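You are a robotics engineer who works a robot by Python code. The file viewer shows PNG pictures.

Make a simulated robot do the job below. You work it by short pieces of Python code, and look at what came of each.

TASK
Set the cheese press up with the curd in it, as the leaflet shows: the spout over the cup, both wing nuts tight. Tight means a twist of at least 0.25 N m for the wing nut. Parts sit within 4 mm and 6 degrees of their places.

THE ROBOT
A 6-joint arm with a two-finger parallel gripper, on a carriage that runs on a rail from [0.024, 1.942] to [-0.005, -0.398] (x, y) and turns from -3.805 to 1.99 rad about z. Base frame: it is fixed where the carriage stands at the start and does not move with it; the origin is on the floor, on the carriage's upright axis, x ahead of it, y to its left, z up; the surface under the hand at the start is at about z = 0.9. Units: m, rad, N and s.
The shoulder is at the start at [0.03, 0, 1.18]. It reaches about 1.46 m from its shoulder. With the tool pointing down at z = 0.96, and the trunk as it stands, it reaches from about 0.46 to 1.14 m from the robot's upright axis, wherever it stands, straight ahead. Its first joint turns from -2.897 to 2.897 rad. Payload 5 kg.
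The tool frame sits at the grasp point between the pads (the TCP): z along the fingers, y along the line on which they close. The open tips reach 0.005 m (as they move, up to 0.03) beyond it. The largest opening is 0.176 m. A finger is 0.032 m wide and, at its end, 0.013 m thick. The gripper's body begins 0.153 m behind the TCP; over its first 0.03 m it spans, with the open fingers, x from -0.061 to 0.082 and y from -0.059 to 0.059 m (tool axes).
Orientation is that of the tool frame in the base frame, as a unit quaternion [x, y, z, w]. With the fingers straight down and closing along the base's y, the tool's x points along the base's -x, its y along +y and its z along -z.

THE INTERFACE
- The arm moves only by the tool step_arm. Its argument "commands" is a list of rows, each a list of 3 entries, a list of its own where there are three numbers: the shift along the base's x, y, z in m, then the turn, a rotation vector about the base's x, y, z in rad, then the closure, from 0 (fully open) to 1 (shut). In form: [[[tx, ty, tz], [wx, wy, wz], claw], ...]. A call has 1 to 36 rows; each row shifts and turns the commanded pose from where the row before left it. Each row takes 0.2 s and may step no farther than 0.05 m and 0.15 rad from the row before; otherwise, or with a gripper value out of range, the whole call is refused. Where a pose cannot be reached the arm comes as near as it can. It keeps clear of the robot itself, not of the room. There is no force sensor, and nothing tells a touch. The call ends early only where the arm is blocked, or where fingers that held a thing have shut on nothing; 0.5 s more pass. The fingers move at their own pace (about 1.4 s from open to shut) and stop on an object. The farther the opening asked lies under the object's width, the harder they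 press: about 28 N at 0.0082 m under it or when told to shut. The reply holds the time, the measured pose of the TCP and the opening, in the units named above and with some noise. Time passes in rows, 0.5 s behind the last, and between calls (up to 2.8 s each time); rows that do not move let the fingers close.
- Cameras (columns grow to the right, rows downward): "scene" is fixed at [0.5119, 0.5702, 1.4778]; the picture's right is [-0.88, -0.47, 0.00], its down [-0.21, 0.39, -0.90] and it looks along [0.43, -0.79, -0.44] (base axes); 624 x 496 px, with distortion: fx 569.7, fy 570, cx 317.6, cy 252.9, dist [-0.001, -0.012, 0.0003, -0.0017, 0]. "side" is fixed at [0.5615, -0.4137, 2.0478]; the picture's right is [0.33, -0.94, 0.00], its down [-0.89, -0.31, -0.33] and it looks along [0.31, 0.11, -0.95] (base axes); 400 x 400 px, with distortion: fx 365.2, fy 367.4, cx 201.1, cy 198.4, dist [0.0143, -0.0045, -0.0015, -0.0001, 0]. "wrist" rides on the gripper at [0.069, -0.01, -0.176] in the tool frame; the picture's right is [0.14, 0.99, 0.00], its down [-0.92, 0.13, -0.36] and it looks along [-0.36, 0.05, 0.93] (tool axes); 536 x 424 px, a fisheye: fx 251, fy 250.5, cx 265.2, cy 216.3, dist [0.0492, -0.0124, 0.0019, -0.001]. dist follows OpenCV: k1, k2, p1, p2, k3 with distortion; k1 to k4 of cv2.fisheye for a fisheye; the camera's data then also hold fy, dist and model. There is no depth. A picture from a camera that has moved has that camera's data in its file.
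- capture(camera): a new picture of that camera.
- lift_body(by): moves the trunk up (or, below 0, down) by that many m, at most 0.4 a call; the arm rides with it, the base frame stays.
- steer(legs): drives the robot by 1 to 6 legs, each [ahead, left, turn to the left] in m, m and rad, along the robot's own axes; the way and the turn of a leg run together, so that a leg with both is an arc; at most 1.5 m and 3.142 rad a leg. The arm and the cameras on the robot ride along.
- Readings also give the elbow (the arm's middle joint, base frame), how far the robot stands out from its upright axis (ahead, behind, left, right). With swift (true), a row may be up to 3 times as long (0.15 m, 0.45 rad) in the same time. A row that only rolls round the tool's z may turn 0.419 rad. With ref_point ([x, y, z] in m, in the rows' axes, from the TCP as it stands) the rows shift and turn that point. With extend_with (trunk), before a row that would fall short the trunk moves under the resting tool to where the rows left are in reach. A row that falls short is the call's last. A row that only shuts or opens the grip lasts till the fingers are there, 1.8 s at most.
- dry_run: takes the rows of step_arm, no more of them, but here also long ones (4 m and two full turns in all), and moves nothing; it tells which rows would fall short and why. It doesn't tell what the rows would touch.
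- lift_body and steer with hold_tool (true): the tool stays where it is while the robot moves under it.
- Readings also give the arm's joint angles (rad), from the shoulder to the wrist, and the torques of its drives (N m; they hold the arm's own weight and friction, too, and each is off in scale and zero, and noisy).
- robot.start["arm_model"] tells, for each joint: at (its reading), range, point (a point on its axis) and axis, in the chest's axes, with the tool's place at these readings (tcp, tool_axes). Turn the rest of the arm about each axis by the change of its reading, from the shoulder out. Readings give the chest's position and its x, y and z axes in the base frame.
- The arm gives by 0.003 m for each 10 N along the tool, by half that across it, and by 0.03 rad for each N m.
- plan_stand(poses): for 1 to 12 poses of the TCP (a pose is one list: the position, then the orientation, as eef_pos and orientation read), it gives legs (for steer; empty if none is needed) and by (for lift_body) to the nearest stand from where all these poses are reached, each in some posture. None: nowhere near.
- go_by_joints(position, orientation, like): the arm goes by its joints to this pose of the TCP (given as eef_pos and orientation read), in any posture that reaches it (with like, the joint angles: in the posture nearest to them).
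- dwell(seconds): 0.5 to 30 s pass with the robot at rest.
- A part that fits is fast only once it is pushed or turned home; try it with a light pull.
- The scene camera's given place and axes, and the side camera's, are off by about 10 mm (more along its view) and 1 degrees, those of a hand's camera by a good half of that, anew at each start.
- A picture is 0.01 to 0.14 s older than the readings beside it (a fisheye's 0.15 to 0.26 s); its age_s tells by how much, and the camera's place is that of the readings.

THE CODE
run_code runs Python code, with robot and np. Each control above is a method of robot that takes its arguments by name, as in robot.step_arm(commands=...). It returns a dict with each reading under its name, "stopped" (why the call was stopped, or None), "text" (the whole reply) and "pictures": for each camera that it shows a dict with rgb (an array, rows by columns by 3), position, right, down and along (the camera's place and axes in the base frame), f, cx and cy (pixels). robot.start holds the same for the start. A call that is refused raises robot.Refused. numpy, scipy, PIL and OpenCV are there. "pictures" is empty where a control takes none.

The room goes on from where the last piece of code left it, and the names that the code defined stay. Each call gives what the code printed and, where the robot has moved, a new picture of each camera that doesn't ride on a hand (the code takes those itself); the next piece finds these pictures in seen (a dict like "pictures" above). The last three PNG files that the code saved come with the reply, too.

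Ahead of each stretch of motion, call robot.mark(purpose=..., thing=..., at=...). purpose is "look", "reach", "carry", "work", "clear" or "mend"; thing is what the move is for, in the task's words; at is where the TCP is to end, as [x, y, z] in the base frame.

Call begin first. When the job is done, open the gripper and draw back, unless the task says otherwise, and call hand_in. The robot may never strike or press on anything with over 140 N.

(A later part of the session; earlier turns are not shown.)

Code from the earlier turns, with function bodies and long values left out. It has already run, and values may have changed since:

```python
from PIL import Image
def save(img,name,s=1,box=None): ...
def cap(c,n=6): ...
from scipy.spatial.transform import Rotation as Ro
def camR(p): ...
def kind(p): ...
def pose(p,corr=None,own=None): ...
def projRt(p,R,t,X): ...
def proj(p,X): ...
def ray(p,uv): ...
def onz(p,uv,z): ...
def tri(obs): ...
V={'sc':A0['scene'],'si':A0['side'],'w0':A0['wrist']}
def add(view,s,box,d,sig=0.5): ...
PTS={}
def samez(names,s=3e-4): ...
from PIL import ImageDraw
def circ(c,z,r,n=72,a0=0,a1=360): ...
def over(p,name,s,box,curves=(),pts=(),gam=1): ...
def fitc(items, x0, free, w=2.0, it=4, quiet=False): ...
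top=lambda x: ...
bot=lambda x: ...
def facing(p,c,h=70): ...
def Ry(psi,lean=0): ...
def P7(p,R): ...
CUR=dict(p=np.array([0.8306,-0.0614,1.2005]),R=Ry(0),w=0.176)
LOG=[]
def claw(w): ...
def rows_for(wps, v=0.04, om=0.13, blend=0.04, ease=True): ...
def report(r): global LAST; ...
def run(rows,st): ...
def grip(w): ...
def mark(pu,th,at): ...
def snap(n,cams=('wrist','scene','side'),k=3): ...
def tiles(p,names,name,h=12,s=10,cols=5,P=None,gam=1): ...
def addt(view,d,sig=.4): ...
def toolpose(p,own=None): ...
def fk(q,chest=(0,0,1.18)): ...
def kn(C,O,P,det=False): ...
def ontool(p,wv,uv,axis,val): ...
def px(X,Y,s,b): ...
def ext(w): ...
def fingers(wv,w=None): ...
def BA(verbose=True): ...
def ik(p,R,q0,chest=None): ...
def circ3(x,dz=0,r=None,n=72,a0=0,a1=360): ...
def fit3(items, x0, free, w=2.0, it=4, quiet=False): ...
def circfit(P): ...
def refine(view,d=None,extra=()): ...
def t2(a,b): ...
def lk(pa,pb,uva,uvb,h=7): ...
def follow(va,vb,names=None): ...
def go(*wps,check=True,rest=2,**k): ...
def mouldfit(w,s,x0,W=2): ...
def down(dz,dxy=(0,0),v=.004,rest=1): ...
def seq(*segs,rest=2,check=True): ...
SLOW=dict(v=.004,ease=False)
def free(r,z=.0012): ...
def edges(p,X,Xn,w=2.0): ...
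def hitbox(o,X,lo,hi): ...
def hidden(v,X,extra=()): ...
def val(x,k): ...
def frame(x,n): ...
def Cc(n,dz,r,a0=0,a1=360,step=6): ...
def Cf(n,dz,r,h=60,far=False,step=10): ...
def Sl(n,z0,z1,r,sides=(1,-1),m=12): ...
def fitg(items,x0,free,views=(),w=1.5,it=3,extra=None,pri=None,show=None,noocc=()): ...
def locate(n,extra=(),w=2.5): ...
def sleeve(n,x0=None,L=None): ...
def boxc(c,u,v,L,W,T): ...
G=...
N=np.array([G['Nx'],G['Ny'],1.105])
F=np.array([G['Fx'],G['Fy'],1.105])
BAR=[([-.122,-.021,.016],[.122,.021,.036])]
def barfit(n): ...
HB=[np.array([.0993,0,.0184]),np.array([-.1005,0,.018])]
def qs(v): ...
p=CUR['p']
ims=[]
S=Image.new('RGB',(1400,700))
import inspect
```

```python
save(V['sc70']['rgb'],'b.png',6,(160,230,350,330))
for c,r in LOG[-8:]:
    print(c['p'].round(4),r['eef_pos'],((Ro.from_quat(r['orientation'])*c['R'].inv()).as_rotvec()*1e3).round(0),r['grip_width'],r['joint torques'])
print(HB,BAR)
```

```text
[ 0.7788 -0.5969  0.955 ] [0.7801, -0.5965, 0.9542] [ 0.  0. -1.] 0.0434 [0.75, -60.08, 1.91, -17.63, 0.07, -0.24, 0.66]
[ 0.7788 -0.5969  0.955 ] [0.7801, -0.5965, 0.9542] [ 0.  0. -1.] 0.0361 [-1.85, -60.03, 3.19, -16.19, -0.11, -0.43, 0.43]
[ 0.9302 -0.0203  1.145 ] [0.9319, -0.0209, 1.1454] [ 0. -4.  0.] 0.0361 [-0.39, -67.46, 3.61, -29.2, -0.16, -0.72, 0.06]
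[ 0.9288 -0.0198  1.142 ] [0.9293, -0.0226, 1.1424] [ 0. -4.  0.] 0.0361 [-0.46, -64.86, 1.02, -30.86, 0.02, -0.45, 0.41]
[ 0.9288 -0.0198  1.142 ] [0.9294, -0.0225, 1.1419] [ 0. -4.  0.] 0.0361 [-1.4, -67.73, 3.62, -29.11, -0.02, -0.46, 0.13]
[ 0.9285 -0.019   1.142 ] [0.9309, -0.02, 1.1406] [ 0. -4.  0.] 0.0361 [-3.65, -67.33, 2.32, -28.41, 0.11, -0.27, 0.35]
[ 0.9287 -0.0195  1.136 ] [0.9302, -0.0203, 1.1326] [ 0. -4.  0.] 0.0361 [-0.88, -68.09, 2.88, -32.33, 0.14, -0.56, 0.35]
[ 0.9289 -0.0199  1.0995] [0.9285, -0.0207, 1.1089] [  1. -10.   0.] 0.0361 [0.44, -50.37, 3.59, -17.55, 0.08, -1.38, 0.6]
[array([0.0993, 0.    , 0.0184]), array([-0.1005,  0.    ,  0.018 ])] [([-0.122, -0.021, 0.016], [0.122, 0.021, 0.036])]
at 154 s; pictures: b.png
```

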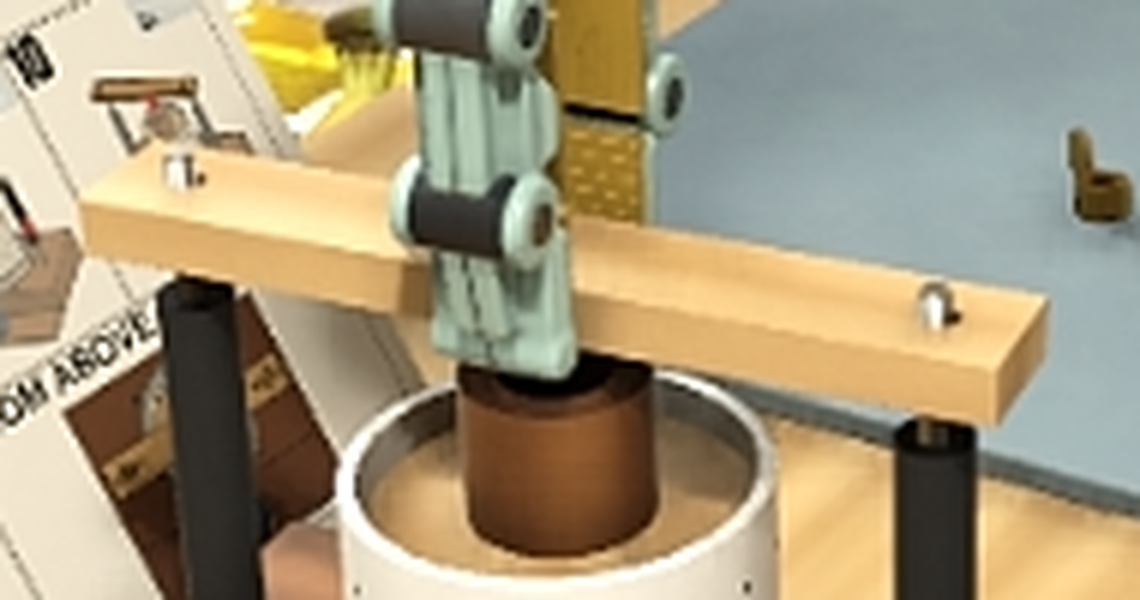

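```python
def Ln(n,a,b,m=20):
    a=np.array(a,float); b=np.array(b,float)
    def f(x,o):
        c=np.array([x[n+'x'],x[n+'y'],x[n+'z']]); R=(Ro.from_euler('z',np.radians(7.585)+x.get(n+'rz',0))*Ro.from_rotvec([x.get(n+'rx',0),x.get(n+'ry',0),0])).as_matrix()
        S=np.array([x['L'],x['W'],x['H']])
        X=np.linspace(a*S,b*S,m); d=(b-a)*S; d/=np.linalg.norm(d)
        return X@R.T+c,(X+d*.001)@R.T+c
    return f
print(G)
M=(N+F)/2
x=dict(G,kx=M[0]-.001,ky=M[1]-.001,kz=1.097,L=.12,W=.018,H=.016)
R,t=locate(70,[([-0.122, -0.021, 0.010], [0.122, 0.021, 0.032])]); print(t)
itemsS=[Ln('k',(-.97,1,0),(-.25,1,0)),Ln('k',(.25,1,0),(.97,1,0)),Ln('k',(-.97,1,-1),(-.25,1,-1)),Ln('k',(.25,1,-1),(.97,1,-1)),Ln('k',(-.97,-1,0),(-.25,-1,0)),Ln('k',(.45,-1,0),(.97,-1,0)),Ln('k',(-1,-.8,0),(-1,.8,0),8),Ln('k',(-1,-.8,-1),(-1,.8,-1),8),Ln('k',(1,-.8,0),(1,.8,0),8)]
itemsW=[Ln('k',(-.97,1,0),(-.25,1,0)),Ln('k',(.4,1,0),(.97,1,0)),Ln('k',(-.97,-1,0),(-.25,-1,0)),Ln('k',(.45,-1,0),(.97,-1,0)),Ln('k',(-1,-.8,0),(-1,.8,0),8),Ln('k',(1,-.8,0),(1,.8,0),8)]
x=fitg([('sc70',f) for f in itemsS]+[('w70',f) for f in itemsW],x,['kx','ky','kz','krx','kry','krz'],w=2,noocc=range(20))
print((np.array([x['kx'],x['ky'],x['kz']])-M)*1e3)
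over(V['sc70'],'b.png',6,(160,230,350,330),[f(x,None)[0] for f in itemsS],[N,F])
a=over(V['w70'],None,10,(255,60,315,120),[f(x,None)[0] for f in itemsW],[N,F]); b=over(V['w70'],None,10,(220,280,280,340),[f(x,None)[0] for f in itemsW],[N,F])
Image.fromarray(np.hstack([a,b])).save('a.png')
```

```text
{'mx': np.float64(0.9295432132464975), 'my': np.float64(-0.01933588421520973), 'mz': np.float64(1.0377650588181844), 'mr': np.float64(0.05389019342951623), 'mri': np.float64(0.04972930689295044), 'Nx': np.float64(0.8317612862400932), 'Ny': np.float64(-0.033648097968353684), 'Nz': np.float64(1.105032830970711), 'Fx': np.float64(1.0298499842619455), 'Fy': np.float64(-0.007267752763648745), 'Fz': np.float64(1.1051317491131047), 'bx': np.float64(0.9289221453744003), 'by': np.float64(-0.019722481486594026), 'bz': np.float64(1.0655240645499973), 'bri': np.float64(0.0147593803622409), 'br': 0.024, 'pr': np.float64(0.003795088335654682)}

    [('w70', 18, 0.07), ('w70', 11, 0.28)]
[ 0.9293 -0.0212  1.1104]
kx=929.90(0.14) ky=-21.34(0.05) kz=1097.96(0.08) krx=1.84(4.16) kry=1.02(0.79) krz=-2.16(0.60)
    [('sc70', 20, 0.08), ('sc70', 20, 0.08), ('sc70', 14, 0.45), ('sc70', 17, 0.46), ('sc70', 20, 0.1), ('sc70', 19, 0.09), ('sc70', 8, 0.05), ('sc70', 7, 0.1), ('sc70', 7, 0.09), ('w70', 20, 0.25), ('w70', 19, 0.14), ('w70', 20, 0.26), ('w70', 17, 0.31), ('w70', 5, 0.92), ('w70', 8, 0.23)]
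[-0.9055 -0.878  -7.0391]
at 154 s; pictures: b.png, a.png
```

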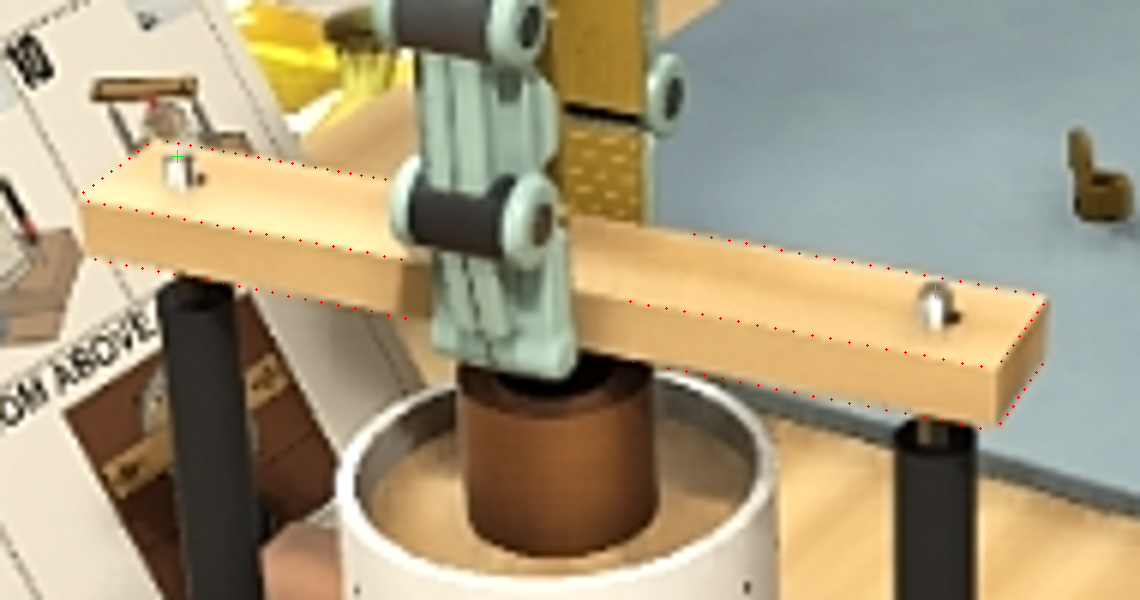

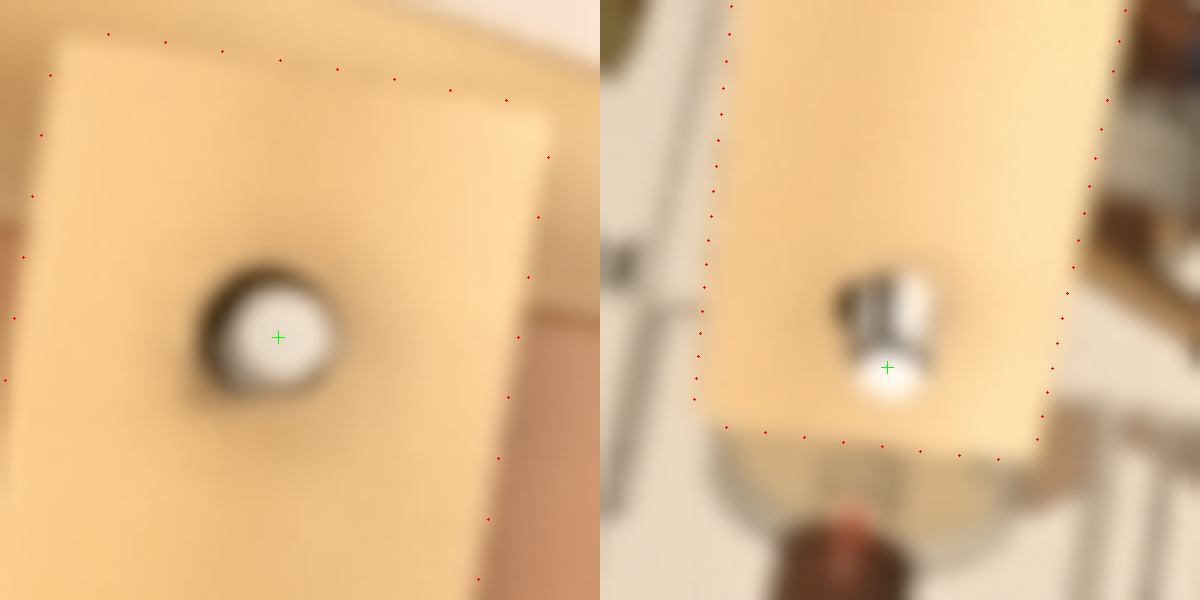

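```python
mark('mend','crossbar',[0.9302,-0.0203,1.105])
r=go(([0.9289,-0.0199,1.1085],None,None),([0.9293,-0.0193,1.1095],None,None),v=.004,ease=False,blend=0,rest=1,check=False)
r=down(.005,v=.002)
snap(71)
def barpose(n,z):
    R,t=locate(n,[([-0.122, -0.021, 0.010], [0.122, 0.021, 0.032])]); print(t)
    x=dict(G,kx=M[0],ky=M[1],kz=z,L=.12,W=.018,H=.016)
    x=fitg([('sc%d'%n,f) for f in itemsS]+[('w%d'%n,f) for f in itemsW],x,['kx','ky','kz','krx','kry','krz'],w=2.5,it=4,noocc=range(20))
    print((np.array([x['kx'],x['ky'],x['kz']])-M)*1e3)
    over(V['sc%d'%n],'b.png',6,(160,230,350,330),[f(x,None)[0] for f in itemsS],[N,F]); return x
x=barpose(71,r['eef_pos'][2]-.0115)
```

```text
t 155.0 pos [0.9303, -0.0194, 1.1069] err mm [ 1.  -0.1 -2.6] mrad [ 0. -4.  0.] w 0.0361 stop None 
   q [-0.389, 0.986, 0.0, 1.211, -0.002, 0.941, 0.255] tau [-1.13, -69.72, 1.65, -30.63, 0.14, -0.41, 0.57]
t 155.9 pos [0.9295, -0.0201, 1.1016] err mm [ 0.2 -0.8 -2.9] mrad [ 0. -4.  0.] w 0.0361 stop None 
   q [-0.389, 0.99, 0.0, 1.213, -0.003, 0.935, 0.255] tau [0.32, -68.69, 2.97, -27.68, -0.19, -0.46, 0.1]

    [('w71', 18, 0.09), ('w71', 10, 0.13)]
[ 0.9301 -0.0197  1.1037]
kx=930.63(0.10) ky=-19.70(0.04) kz=1090.83(0.07) krx=-1.26(4.29) kry=4.72(0.80) krz=-0.53(0.54)
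    [('sc71', 20, 0.11), ('sc71', 20, 0.05), ('sc71', 20, 0.54), ('sc71', 20, 0.38), ('sc71', 19, 0.11), ('sc71', 17, 0.08), ('sc71', 8, 0.1), ('sc71', 7, 0.05), ('sc71', 7, 0.29), ('w71', 20, 0.12), ('w71', 20, 0.1), ('w71', 20, 0.13), ('w71', 18, 0.3), ('w71', 8, 0.37), ('w71', 8, 0.1)]
[ -0.1725   0.7618 -14.1716]
at 156 s; pictures: scene, side, b.png
```

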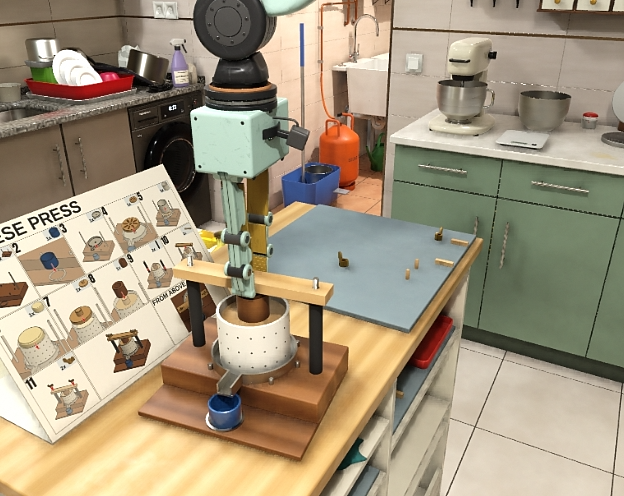

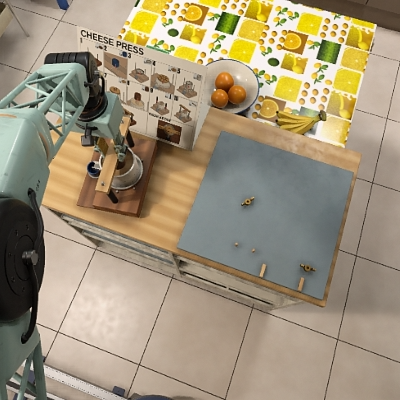

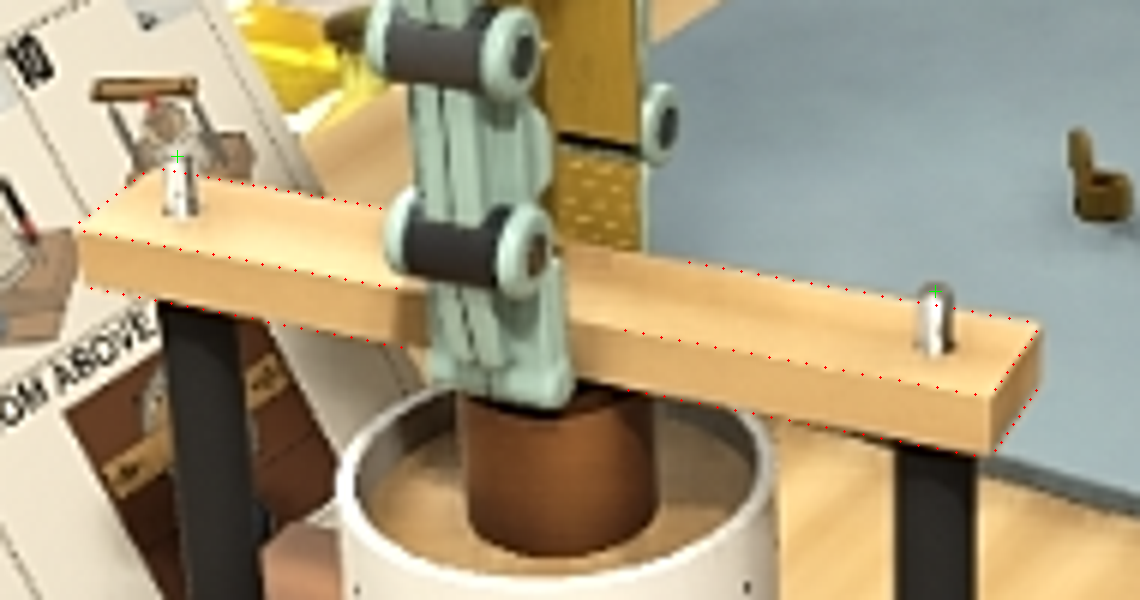

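```python
mark('carry','crossbar',[0.930,-0.0203,1.097])
r=down(.007,(0,-.0004),v=.003)
if r['joint torques'][1]<-62:
    mark('clear','crossbar',CUR['p'])
    r=grip(.05)
snap(72)
x=barpose(72,1.0815)
for n in('n1','n2'):
    P=np.array(PTS[n]) if np.ndim(PTS[n])==1 else PTS[n]
    L=[]
    for k,p in V.items():
        if k[0]=='w':
            uv=proj(p,P)[0]; d=np.linalg.norm(P-pose(p)[1])
            if 15<uv[0]<520 and 15<uv[1]<360: L.append((round(d,3),k,uv.round(0)))
    L.sort(key=lambda a:a[0]); print(n,P,L[:10])
    ims=[]
    for d,k,uv in L[:8]+[(0,'sc72',proj(V['sc72'],P)[0]),(0,'si72',proj(V['si72'],P)[0])]:
        h=36 if k[0]=='w' else 18; u,v=int(uv[0]),int(uv[1]); im=over(V[k],None,144/h,(u-h,v-h,u+h,v+h),[],[P],gam=.7); ImageDraw.Draw(im).text((3,3),k,fill=(255,0,0)); ims.append(np.array(im))
    Image.fromarray(np.vstack([np.hstack(ims[:5]),np.hstack(ims[5:])])).save(n+'.png')
```

```text
t 156.9 pos [0.9293, -0.0215, 1.0969] err mm [ 0.  -1.8 -0.6] mrad [ 2. -2.  0.] w 0.0361 stop None 
   q [-0.387, 0.995, 0.0, 1.215, 0.0, 0.929, 0.25] tau [0.15, -66.18, 3.37, -26.13, -0.22, -0.5, 0.11]
t 157.7 pos [0.9293, -0.022, 1.0969] err mm [ 0.  -2.3 -0.6] mrad [ 4. -4.  0.] w 0.0495 stop None 
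   q [-0.386, 0.995, 0.0, 1.216, 0.003, 0.927, 0.248] tau [-2.69, -65.1, 3.77, -28.31, 0.03, -0.47, 0.42]

    [('w72', 16, 0.07), ('w72', 10, 0.15)]
[ 0.9298 -0.0215  1.0971]
kx=930.42(0.10) ky=-20.74(0.05) kz=1082.06(0.07) krx=-4.53(4.36) kry=-1.83(0.85) krz=-0.59(0.59)
    [('sc72', 20, 0.11), ('sc72', 18, 0.12), ('sc72', 19, 0.45), ('sc72', 18, 0.38), ('sc72', 20, 0.15), ('sc72', 19, 0.1), ('sc72', 8, 0.15), ('sc72', 7, 0.05), ('sc72', 7, 0.5), ('w72', 20, 0.22), ('w72', 20, 0.1), ('w72', 20, 0.25), ('w72', 17, 0.35), ('w72', 8, 0.25), ('w72', 6, 0.25)]
[ -0.3873  -0.2785 -22.9386]
n1 [ 0.975  -0.4312  0.9235] [(np.float64(0.228), 'w22', array([390., 195.])), (np.float64(0.231), 'w21', array([393., 197.])), (np.float64(0.232), 'w34', array([186., 127.])), (np.float64(0.232), 'w35', array([187., 127.])), (np.float64(0.268), 'w33', array([198., 125.])), (np.float64(0.284), 'w19', array([369., 179.])), (np.float64(0.284), 'w20', array([370., 180.])), (np.float64(0.301), 'w62', array([479.,  79.])), (np.float64(0.302), 'w63', array([479.,  80.])), (np.float64(0.321), 'w45', array([106., 290.]))]
n2 [ 0.8328 -0.6634  0.9234] [(np.float64(0.25), 'w27', array([208., 117.])), (np.float64(0.251), 'w28', array([207., 117.])), (np.float64(0.256), 'w62', array([304., 278.])), (np.float64(0.258), 'w63', array([304., 278.])), (np.float64(0.264), 'w21', array([ 99., 224.])), (np.float64(0.265), 'w22', array([ 95., 223.])), (np.float64(0.288), 'w26', array([215., 115.])), (np.float64(0.302), 'w12', array([15., 71.])), (np.float64(0.31), 'w19', array([128., 202.])), (np.float64(0.31), 'w20', array([129., 202.]))]
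at 158 s; pictures: scene, side, b.png, n1.png, n2.png
```

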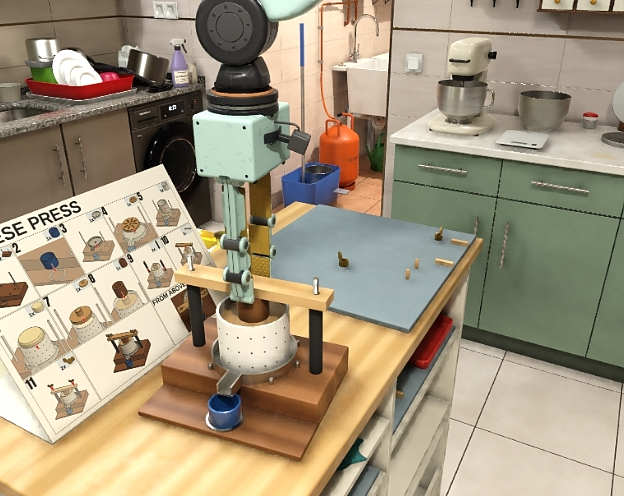

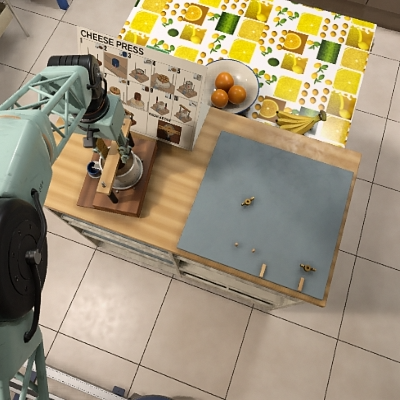

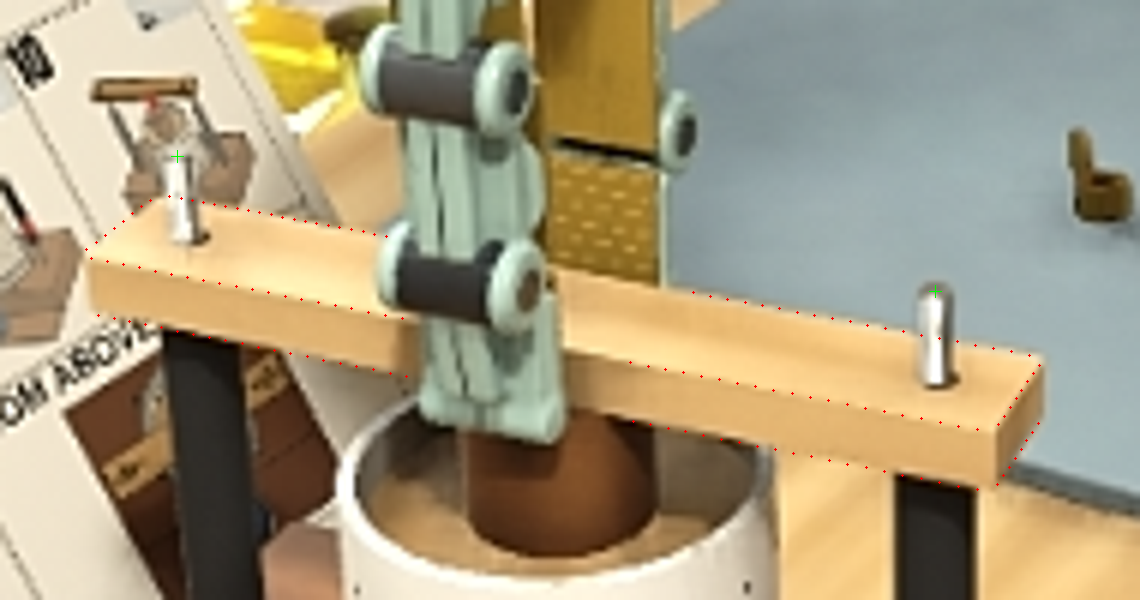

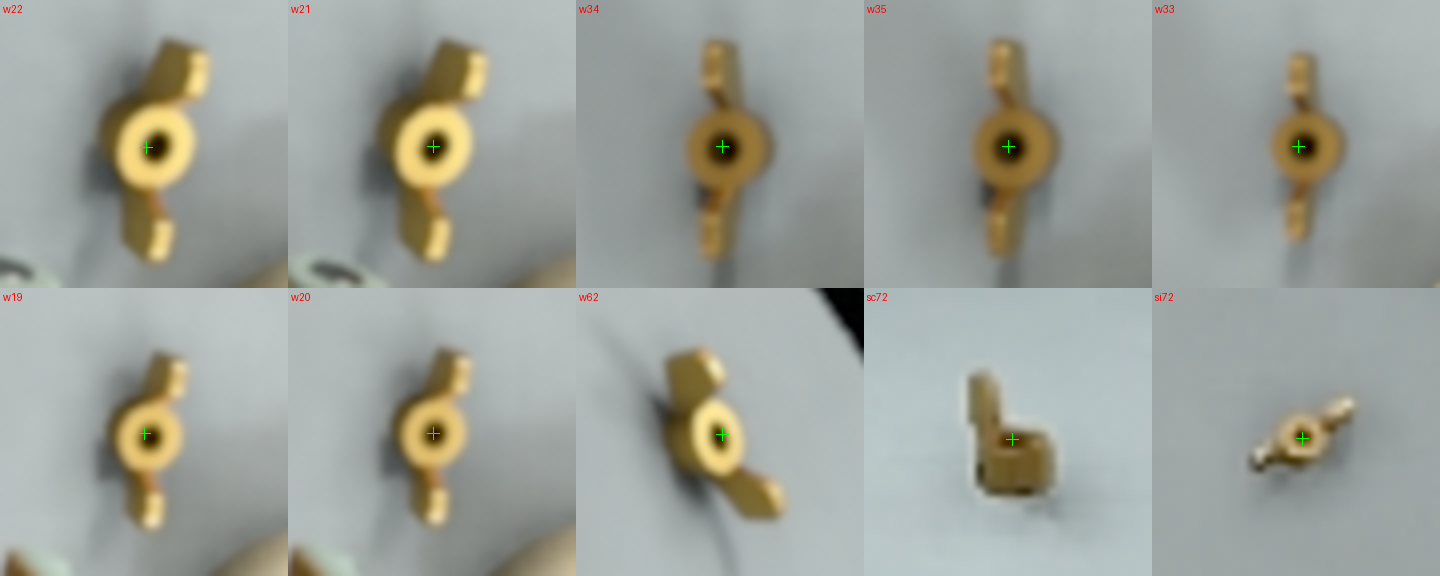

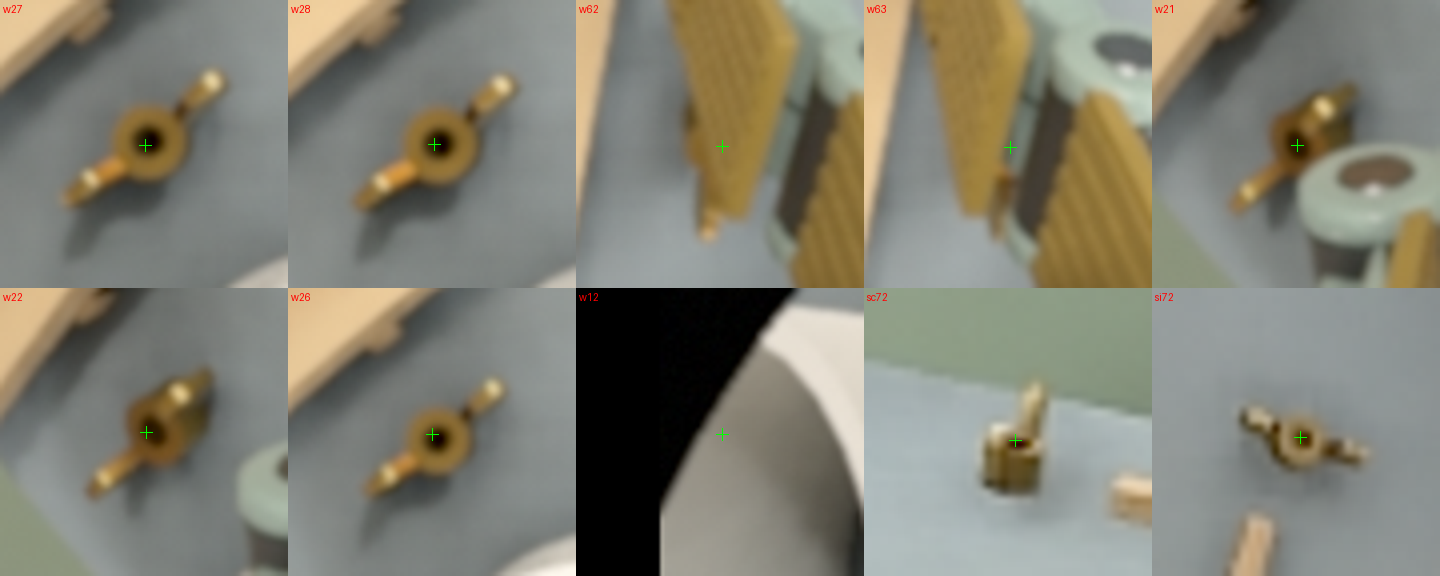

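```python
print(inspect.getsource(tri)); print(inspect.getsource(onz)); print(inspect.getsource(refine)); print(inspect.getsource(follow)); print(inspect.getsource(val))
n1=np.array(PTS['n1']); n2=np.array(PTS['n2'])
x=dict(nx=n1[0],ny=n1[1],nz=n1[2],nr=.0095,nri=.0043)
x=fitg([('w21',Cc('n',0,'nr',step=10)),('w21',Cc('n',0,'nri',step=15)),('w35',Cf('n',0,'nr',70,True)),('w35',Cc('n',0,'nri',step=15)),('w20',Cc('n',0,'nr',step=10)),('sc72',Sl('n',-.012,-.002,'nr'))],x,['nx','ny','nz','nr','nri'],noocc=range(9))
ims=[]
for k,P in[('w21',n1),('w35',n1),('w62',n1),('w28',n2),('w21',n2),('sc72',n1)]:
    uv=proj(V[k],P)[0]; u,v=int(uv[0]),int(uv[1]); h=32; print(k,(u-h,v-h))
    ims.append(np.array(over(V[k],None,8,(u-h,v-h,u+h,v+h),[circ(P,x['nr'])[::4]],[P],gam=.7)))
Image.fromarray(np.vstack([np.hstack(ims[:3]),np.hstack(ims[3:])])).save('a.png')
```

```text
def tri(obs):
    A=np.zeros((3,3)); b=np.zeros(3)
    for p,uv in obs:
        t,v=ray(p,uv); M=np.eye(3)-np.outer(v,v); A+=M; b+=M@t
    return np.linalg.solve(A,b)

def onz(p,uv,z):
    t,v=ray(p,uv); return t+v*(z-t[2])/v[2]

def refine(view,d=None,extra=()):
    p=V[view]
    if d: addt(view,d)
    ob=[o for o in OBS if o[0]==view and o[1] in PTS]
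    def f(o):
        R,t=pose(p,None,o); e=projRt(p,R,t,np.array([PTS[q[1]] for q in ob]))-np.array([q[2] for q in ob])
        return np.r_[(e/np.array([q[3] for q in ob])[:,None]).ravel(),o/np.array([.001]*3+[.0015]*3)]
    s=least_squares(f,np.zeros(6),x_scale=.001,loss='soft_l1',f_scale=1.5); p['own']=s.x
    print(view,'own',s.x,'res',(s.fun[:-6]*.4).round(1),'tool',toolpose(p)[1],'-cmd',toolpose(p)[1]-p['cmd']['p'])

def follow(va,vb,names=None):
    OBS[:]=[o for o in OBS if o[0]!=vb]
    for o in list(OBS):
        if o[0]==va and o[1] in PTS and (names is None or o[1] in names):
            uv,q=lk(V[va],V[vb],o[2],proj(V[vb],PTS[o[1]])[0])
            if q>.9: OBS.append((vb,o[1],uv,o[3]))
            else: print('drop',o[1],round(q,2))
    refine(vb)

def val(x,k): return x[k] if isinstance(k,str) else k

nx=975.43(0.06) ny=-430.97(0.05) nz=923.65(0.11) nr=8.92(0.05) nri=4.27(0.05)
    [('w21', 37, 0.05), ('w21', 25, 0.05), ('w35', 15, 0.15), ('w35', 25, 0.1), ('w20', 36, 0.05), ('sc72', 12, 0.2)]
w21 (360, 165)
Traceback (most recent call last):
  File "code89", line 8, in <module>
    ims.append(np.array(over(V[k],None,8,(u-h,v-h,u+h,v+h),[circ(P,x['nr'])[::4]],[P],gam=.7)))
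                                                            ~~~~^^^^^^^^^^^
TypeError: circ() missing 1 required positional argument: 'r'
at 158 s; pictures: none, as the robot has not moved
```

```python
ims=[]
for k,P in[('w21',n1),('w35',n1),('w62',n1),('w28',n2),('w21',n2),('sc72',n1)]:
    uv=proj(V[k],P)[0]; u,v=int(uv[0]),int(uv[1]); h=32; print(k,(u-h,v-h))
    ims.append(np.array(over(V[k],None,8,(u-h,v-h,u+h,v+h),[],[P],gam=.7)))
Image.fromarray(np.vstack([np.hstack(ims[:3]),np.hstack(ims[3:])])).save('a.png')
```

```text
w21 (360, 165)
w35 (154, 95)
w62 (447, 47)
w28 (175, 84)
w21 (66, 191)
sc72 (311, 227)
at 158 s; pictures: a.png
```

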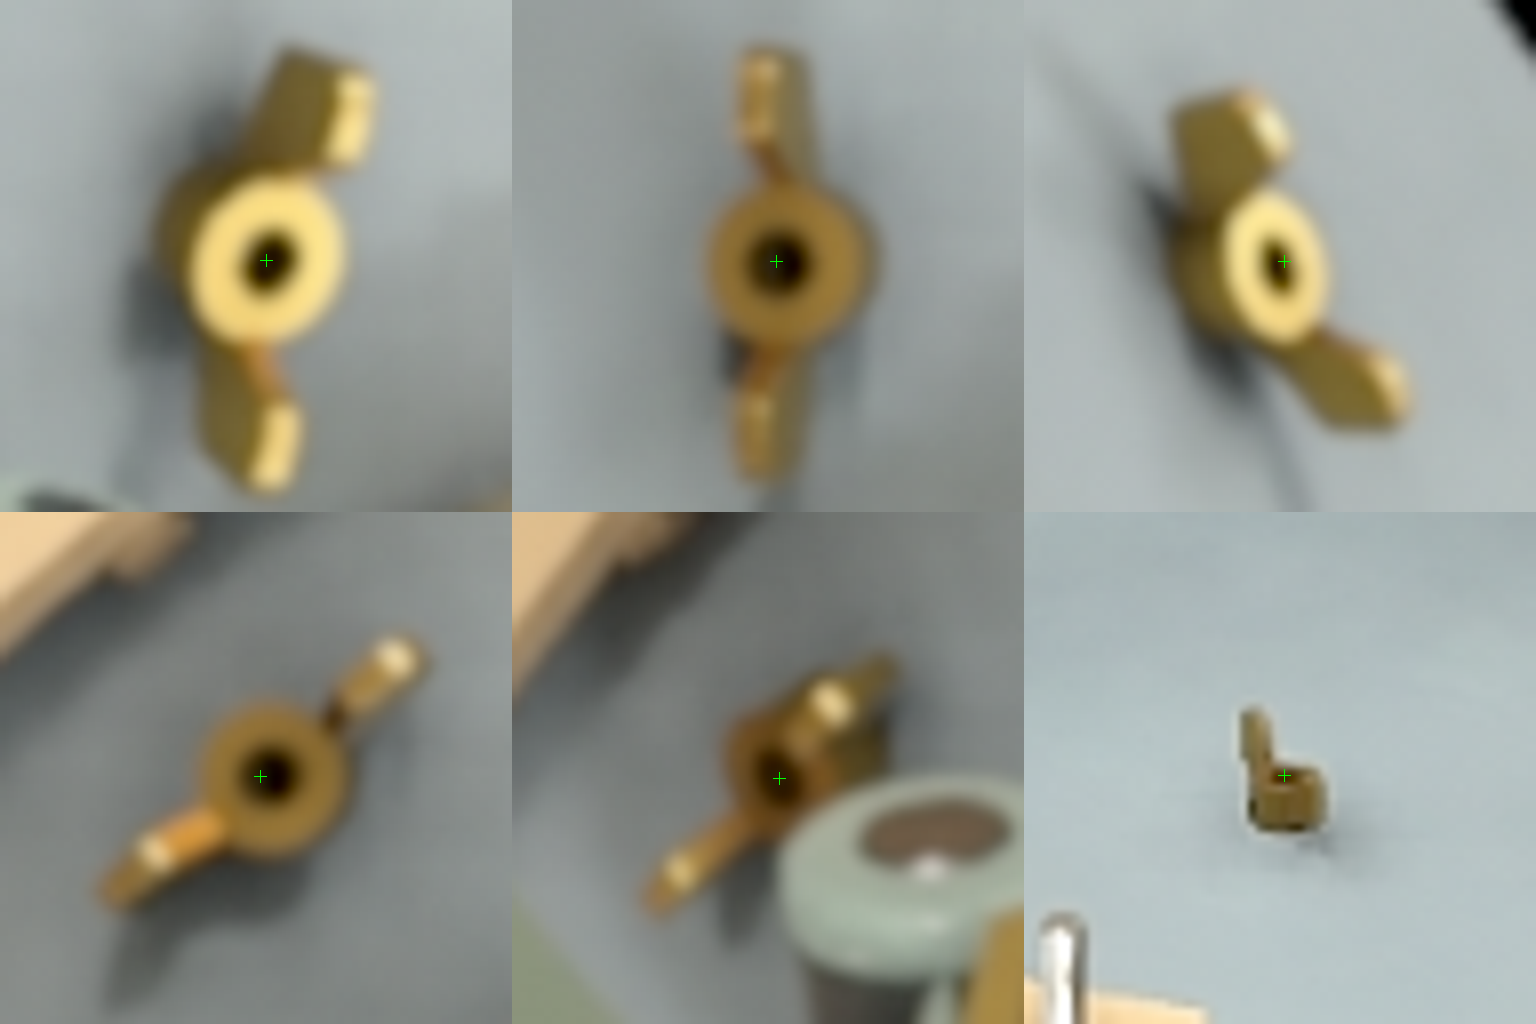

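```python
f=lambda X,Y,o,t:np.array([(X-t[0])/8+o[0]-.5,(Y-t[1])/8+o[1]-.5])
A=lambda X,Y:(V['w21'],f(X,Y,(360,165),(0,0))); Bb=lambda X,Y:(V['w35'],f(X,Y,(154,95),(512,0)))
n1=frame(x,'n')[0]
for a,b in[((352,72),(762,52)),((342,160),(757,140)),((280,405),(752,395)),((268,488),(757,478))]:
    P=tri([A(*a),Bb(*b)]); d=P-n1; print(P,np.hypot(*d[:2]),d[2],np.degrees(np.arctan2(d[1],d[0])),proj(V['w21'],P)-A(*a)[1])
for k,o,t,a,b in[('w28',(175,84),(0,512),(412,645),(115,888)),('w21',(66,191),(512,512),(845,690),(658,900))]:
    P=onz(V[k],f(*a,o,t),.936);Q=onz(V[k],f(*b,o,t),.936); d=P-Q; print(k,(P+Q)/2,np.linalg.norm(d),np.degrees(np.arctan2(d[1],d[0])))
y=dict(nx=n2[0],ny=n2[1],nz=.9236)
for k in('w28','w27','w21'):
    fitg([(k,Cc('n',0,.0043,step=15))],y,['nx','ny'],w=2,noocc=range(9)); print(V[k].get('own'))
fitg([('si72',Cc('n',0,.0043,step=30)),('sc72',Sl('n',-.012,-.002,.009))],y,['nx','ny'],w=1,noocc=range(9))
print(LAST['text'])
```

```text
[ 0.958  -0.4159  0.932 ] 0.023056348827393547 0.00838465628471885 139.23351012129788 [[-0.0988  0.2444]]
[ 0.9651 -0.4218  0.9332] 0.013811172190428996 0.009591124627046033 138.52496882109259 [[-0.1801  0.4556]]
[ 0.9856 -0.4399  0.9327] 0.01354113009556249 0.009012614568067678 -41.49317316139808 [[-0.1591  0.4285]]
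[ 0.993  -0.4454  0.9334] 0.02268284560317395 0.009725915948349484 -39.3844474350998 [[-0.0777  0.2125]]
w28 [ 0.8338 -0.6607  0.936 ] 0.044122142348565145 89.51101497274036
w21 [ 0.8334 -0.6582  0.936 ] 0.04492457239974635 89.49529373056748
nx=833.52(0.10) ny=-662.39(0.11)
    [('w28', 25, 0.05)]
None
nx=832.40(0.11) ny=-662.31(0.11)
    [('w27', 25, 0.09)]
None
nx=832.84(0.15) ny=-663.11(0.16)
    [('w21', 20, 0.09)]
[-0.0004  0.0001 -0.0007 -0.0003  0.0007 -0.0005]
nx=832.80(0.24) ny=-663.55(0.54)
    [('si72', 12, 0.13), ('sc72', 24, 0.1)]
clock: 157.7
eef_pos: [0.9293, -0.022, 1.0969]
orientation: [-0.066, 0.998, 0.002, 0.002]
grip_width: 0.0495
joint angles: [-0.386, 0.995, 0.0, 1.216, 0.003, 0.927, 0.248]
joint torques: [-2.69, -65.1, 3.77, -28.31, 0.03, -0.47, 0.42]
elbow: [0.5549, -0.1722, 1.6766]
joints allow a turn about the tool's z of: [2.618, -3.142]
trunk travel left (down, up): [-0.325, 0.025]
robot x, y, heading: [-0.0042, -0.388, -0.003]
stands out: [0.999, 0.247, 2.558, 0.247]
chest position: [-0.0042, -0.3853, 1.3587]
chest axes: [[1.0, -0.0047, 0.0001], [0.0047, 1.0, 0.0001], [-0.0001, -0.0001, 1.0]]
at 158 s; pictures: none, as the robot has not moved
```

```python
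K=dict(barpose(72,1.082))
g=np.array([n1[0]-.0012,n1[1]-.0001,0.9425])
mark('reach','wing nut',g)
r=seq(([([0.9293,-0.0197,1.155],None,None),(g+[0,0,.09],Ry(139.3),.04),(g+[0,0,.018],None,None)],dict(v=.04,om=.14)),([(g,None,None)],SLOW))
snap(73)
def nutin(n,z=None,x0=(0,0),free=('nx','ny'),w=2.5,show=True):
    v='w%d'%n; R,t=toolpose(V[v]); c=t+R@[x0[0],x0[1],z]
    y=fitg([(v,Cc('n',0,.0043,step=10))],dict(nx=c[0],ny=c[1],nz=c[2]),list(free),w=w,it=4,noocc=range(9)); c=frame(y,'n')[0]
    uv=proj(V[v],c)[0].astype(int)
    if show: over(V[v],'a.png',10,(uv[0]-45,uv[1]-45,uv[0]+45,uv[1]+45),[Cc('n',0,.0043,step=20)(y,None)[0],Cc('n',0,.009,step=15)(y,None)[0]],[c],gam=.7)
    print('nut',c,'in tool',((c-t)@R*1e3).round(2)); return (c-t)@R
R,t=toolpose(V['w73']); print(t); h=nutin(73,t[2]-.9236)
uv=proj(V['sc73'],n1)[0].astype(int); over(V['sc73'],'b.png',10,(uv[0]-35,uv[1]-35,uv[0]+35,uv[1]+25),fingers('w73'),[n1],gam=.7)
```

```text
[('w72', 16, 0.07), ('w72', 10, 0.15)]
[ 0.9298 -0.0215  1.0971]
kx=930.41(0.10) ky=-20.74(0.05) kz=1082.06(0.07) krx=-4.51(4.37) kry=-1.80(0.85) krz=-0.57(0.58)
    [('sc72', 20, 0.11), ('sc72', 18, 0.12), ('sc72', 19, 0.45), ('sc72', 18, 0.4), ('sc72', 20, 0.15), ('sc72', 19, 0.1), ('sc72', 8, 0.15), ('sc72', 7, 0.05), ('sc72', 7, 0.5), ('w72', 20, 0.23), ('w72', 20, 0.1), ('w72', 20, 0.25), ('w72', 17, 0.35), ('w72', 8, 0.25), ('w72', 6, 0.25)]
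[ -0.3944  -0.2815 -22.9425]
t 163.4 pos [0.9762, -0.4312, 0.9409] err mm [ 2.  -0.1 -1.6] mrad [-0. -0. -1.] w 0.0408 stop None 
   q [0.045, 1.126, 0.0, 1.293, 0.002, 0.721, -2.48] tau [-0.87, -69.76, 1.31, -23.24, -0.22, -0.31, 0.34]
[ 0.9754 -0.4323  0.9426]
nx=974.28(0.07) ny=-431.01(0.08)
    [('w73', 37, 0.05)]
nut [ 0.9743 -0.431   0.9236] in tool [-1.7  -0.22 18.97]
at 163 s; pictures: scene, side, a.png, b.png
```

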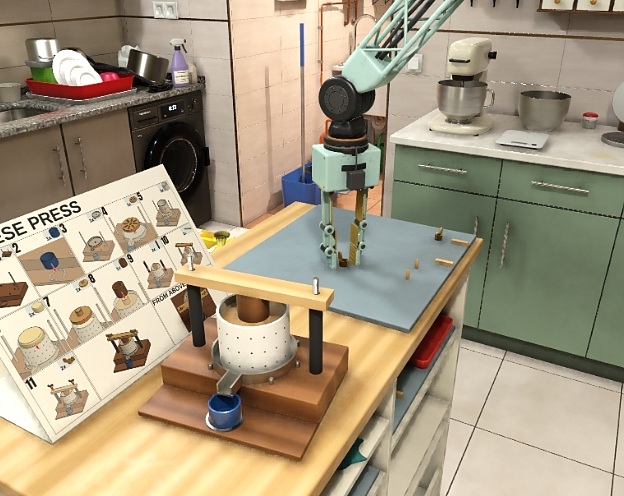

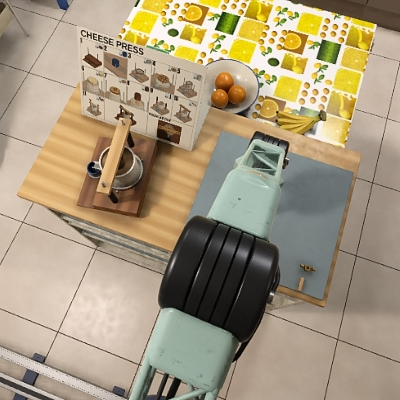

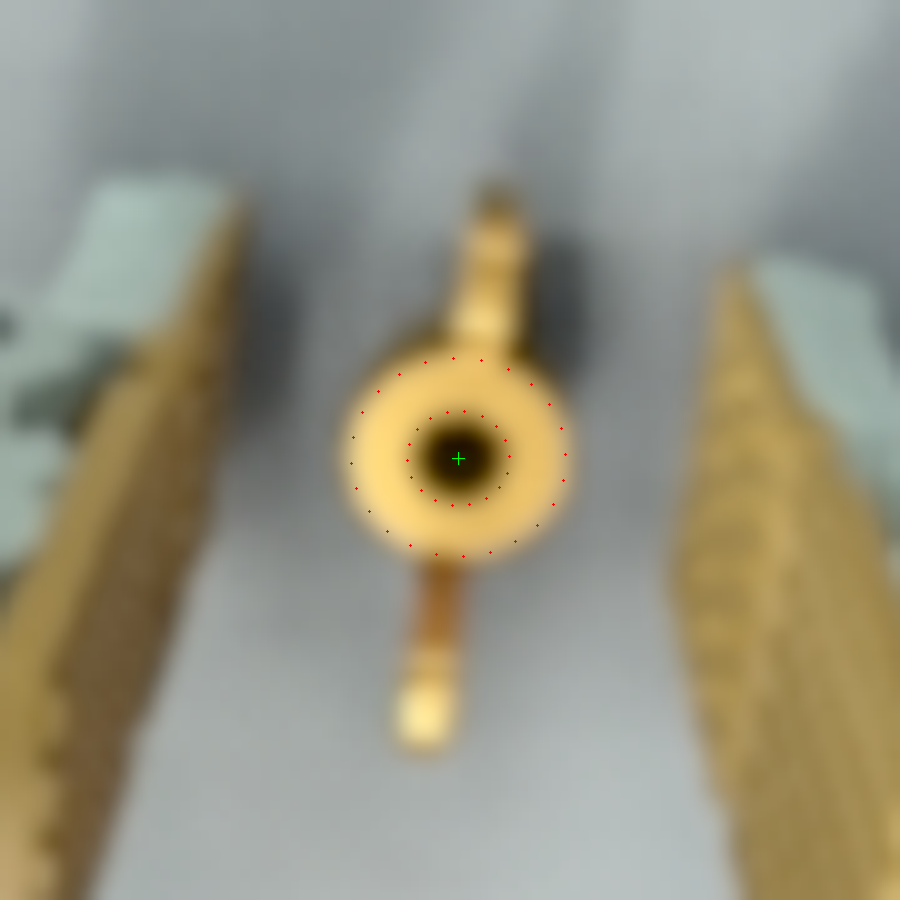

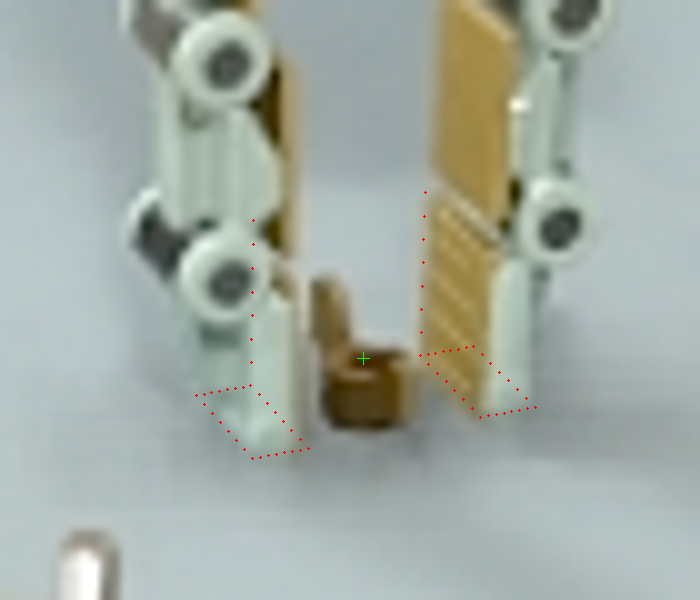

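```python
d=CUR['R'].apply([-.0016,-.0002,0])
mark('reach','wing nut',CUR['p']+d)
rows,st=rows_for([(CUR['p']+d,None,.03)],ease=False)
rows+=[[[0,0,0],[0,0,0],claw(.024)],[[0,0,0],[0,0,0],claw(.006)]]; st+=[(st[-1][0],st[-1][1],.024),(st[-1][0],st[-1][1],.006)]
r=run(rows,st)
snap(74)
R,t=toolpose(V['w74']); print(t); h=nutin(74,.0185)
y=fitg([('w74',Cc('n',0,.0043,step=10)),('w74',Cc('n',0,.009,step=10))],dict(zip(['nx','ny','nz'],t+R@h)),['nx','ny','nz'],noocc=range(9)); print((frame(y,'n')[0]-t)@R)
uv=proj(V['sc74'],n1)[0].astype(int); over(V['sc74'],'b.png',10,(uv[0]-35,uv[1]-35,uv[0]+35,uv[1]+25),fingers('w74'),[n1],gam=.7)
print(robot.start['arm_model'])
```

```text
t 164.5 pos [0.9744, -0.4321, 0.9419] err mm [ 1.3 -2.2 -0.6] mrad [-0. -0. -1.] w 0.018 stop None 
   q [0.044, 1.124, 0.0, 1.295, 0.002, 0.719, -2.478] tau [-2.36, -69.17, 3.28, -24.97, -0.09, -0.38, 0.64]
[ 0.9739 -0.4315  0.9433]
nx=973.54(0.07) ny=-431.03(0.08)
    [('w74', 37, 0.05)]
nut [ 0.9735 -0.431   0.9248] in tool [-0.56 -0.05 18.5 ]
nx=972.67(0.48) ny=-430.42(0.32) nz=922.10(1.41)
    [('w74', 37, 0.1), ('w74', 34, 0.18)]
[-0.0016  0.      0.0212]
{'at': [0.07679, 0.53093, 0.0, 1.53345, 0.0, 1.07722, -0.07679], 'range': [[-2.86234, 2.86234], [-1.46608, 2.05949], [0.0, 0.0], [0.03491, 2.56563], [-2.86234, 2.86234], [-2.00713, 2.00713], [-3.00197, 3.00197]], 'point': [[0.03, 0.0, -0.178], [0.03, 0.0, 0.0], [0.1284, -0.0076, 0.1681], [0.3966, -0.0282, 0.5374], [0.5501, -0.04, 0.5057], [0.8309, -0.0616, 0.3541], [0.8309, -0.0616, 0.2841]], 'axis': [[0.0, 0.0, -1.0], [0.0767, 0.9971, 0.0], [0.0, 0.0, 0.0], [0.0767, 0.9971, 0.0], [0.878, -0.0675, -0.4738], [0.0766, 0.9971, 0.0], [-0.0001, 0.0, -1.0]], 'slides': [False, False, False, False, False, False, False], 'tcp': [0.8309, -0.0616, 0.0211],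 'tool_axes': [[-1.0, -0.0001, 0.0001], [-0.0001, 1.0, 0.0], [-0.0001, 0.0, -1.0]]}
at 165 s; pictures: scene, side, a.png, b.png
```

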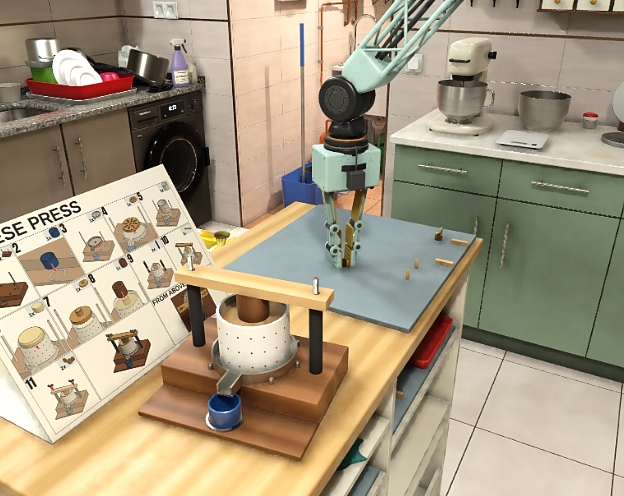

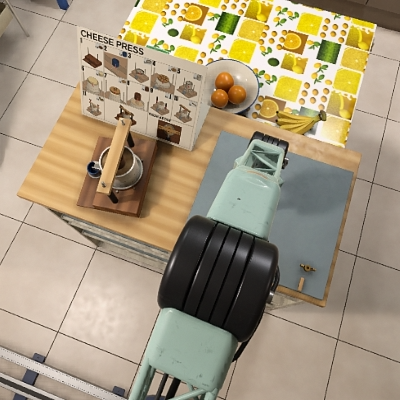

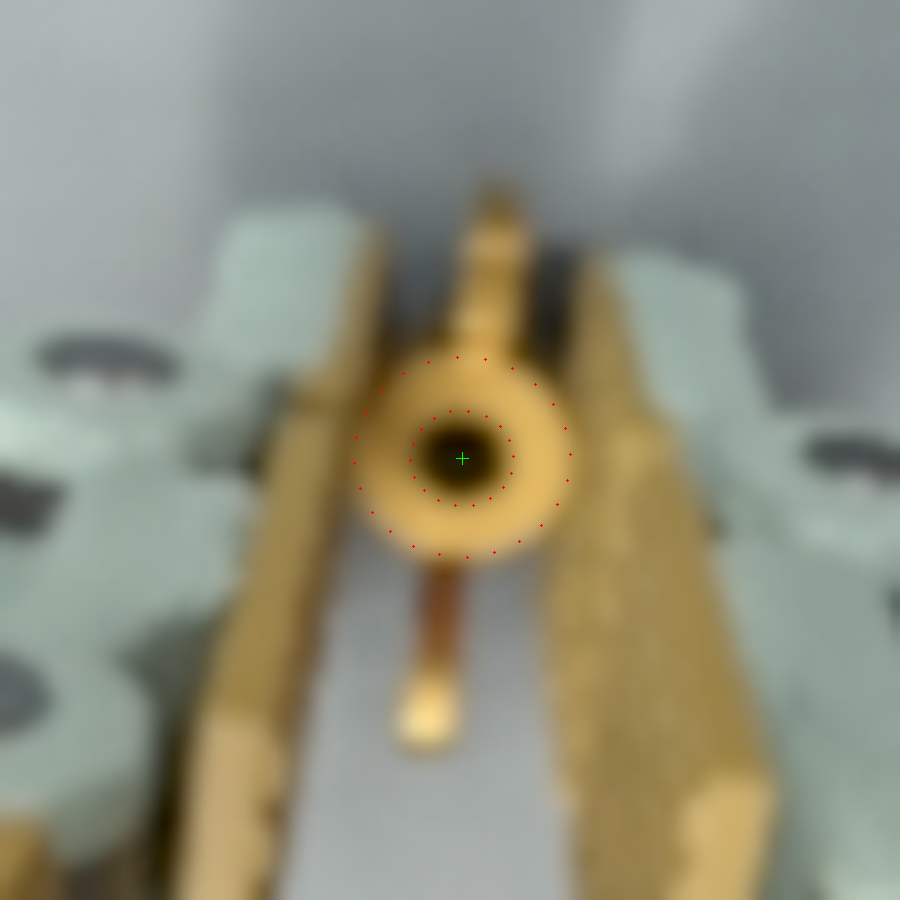

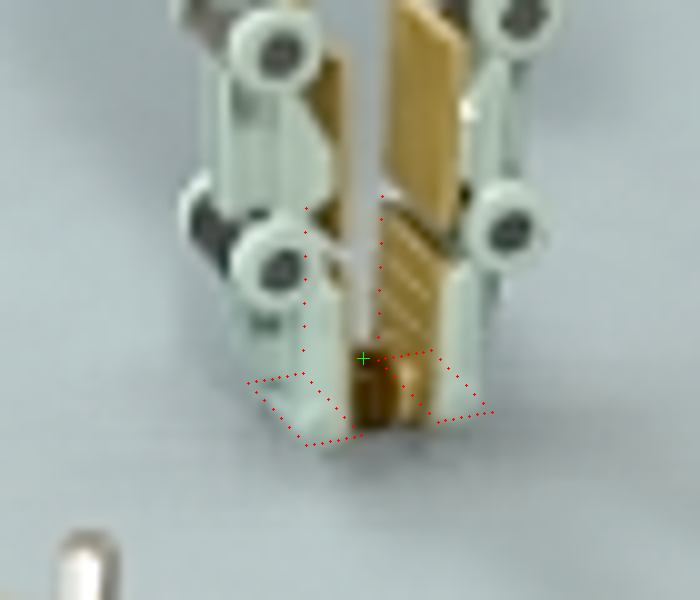

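```python
HN=h.copy()
g=np.array([1.0294,-0.0067,1.142])
mark('carry','wing nut',g)
r=seq(([(CUR['p']+[0,0,.12],None,None),(g+[0,0,.055],Ry(185),None),(g+[0,0,.018],None,None)],dict(v=.04,om=.14)),([(g,None,None)],SLOW))
snap(75)
save(V['w75']['rgb'],'a.png',2)
uv=proj(V['sc75'],F)[0].astype(int); over(V['sc75'],'b.png',12,(uv[0]-35,uv[1]-40,uv[0]+35,uv[1]+25),[],[F],gam=.8)
uv=proj(V['si75'],F)[0].astype(int); over(V['si75'],'c.png',12,(uv[0]-35,uv[1]-40,uv[0]+35,uv[1]+25),[],[F],gam=.8)
```

```text
t 169.5 pos [1.0302, -0.0087, 1.1411] err mm [ 0.8 -2.  -0.9] mrad [-2. -2.  1.] w 0.018 stop None 
   q [-0.363, 1.15, 0.0, 0.747, 0.0, 1.243, -2.873] tau [-0.44, -73.19, 1.85, -31.53, 0.11, -0.56, 0.27]
at 169 s; pictures: scene, side, a.png, b.png, c.png
```

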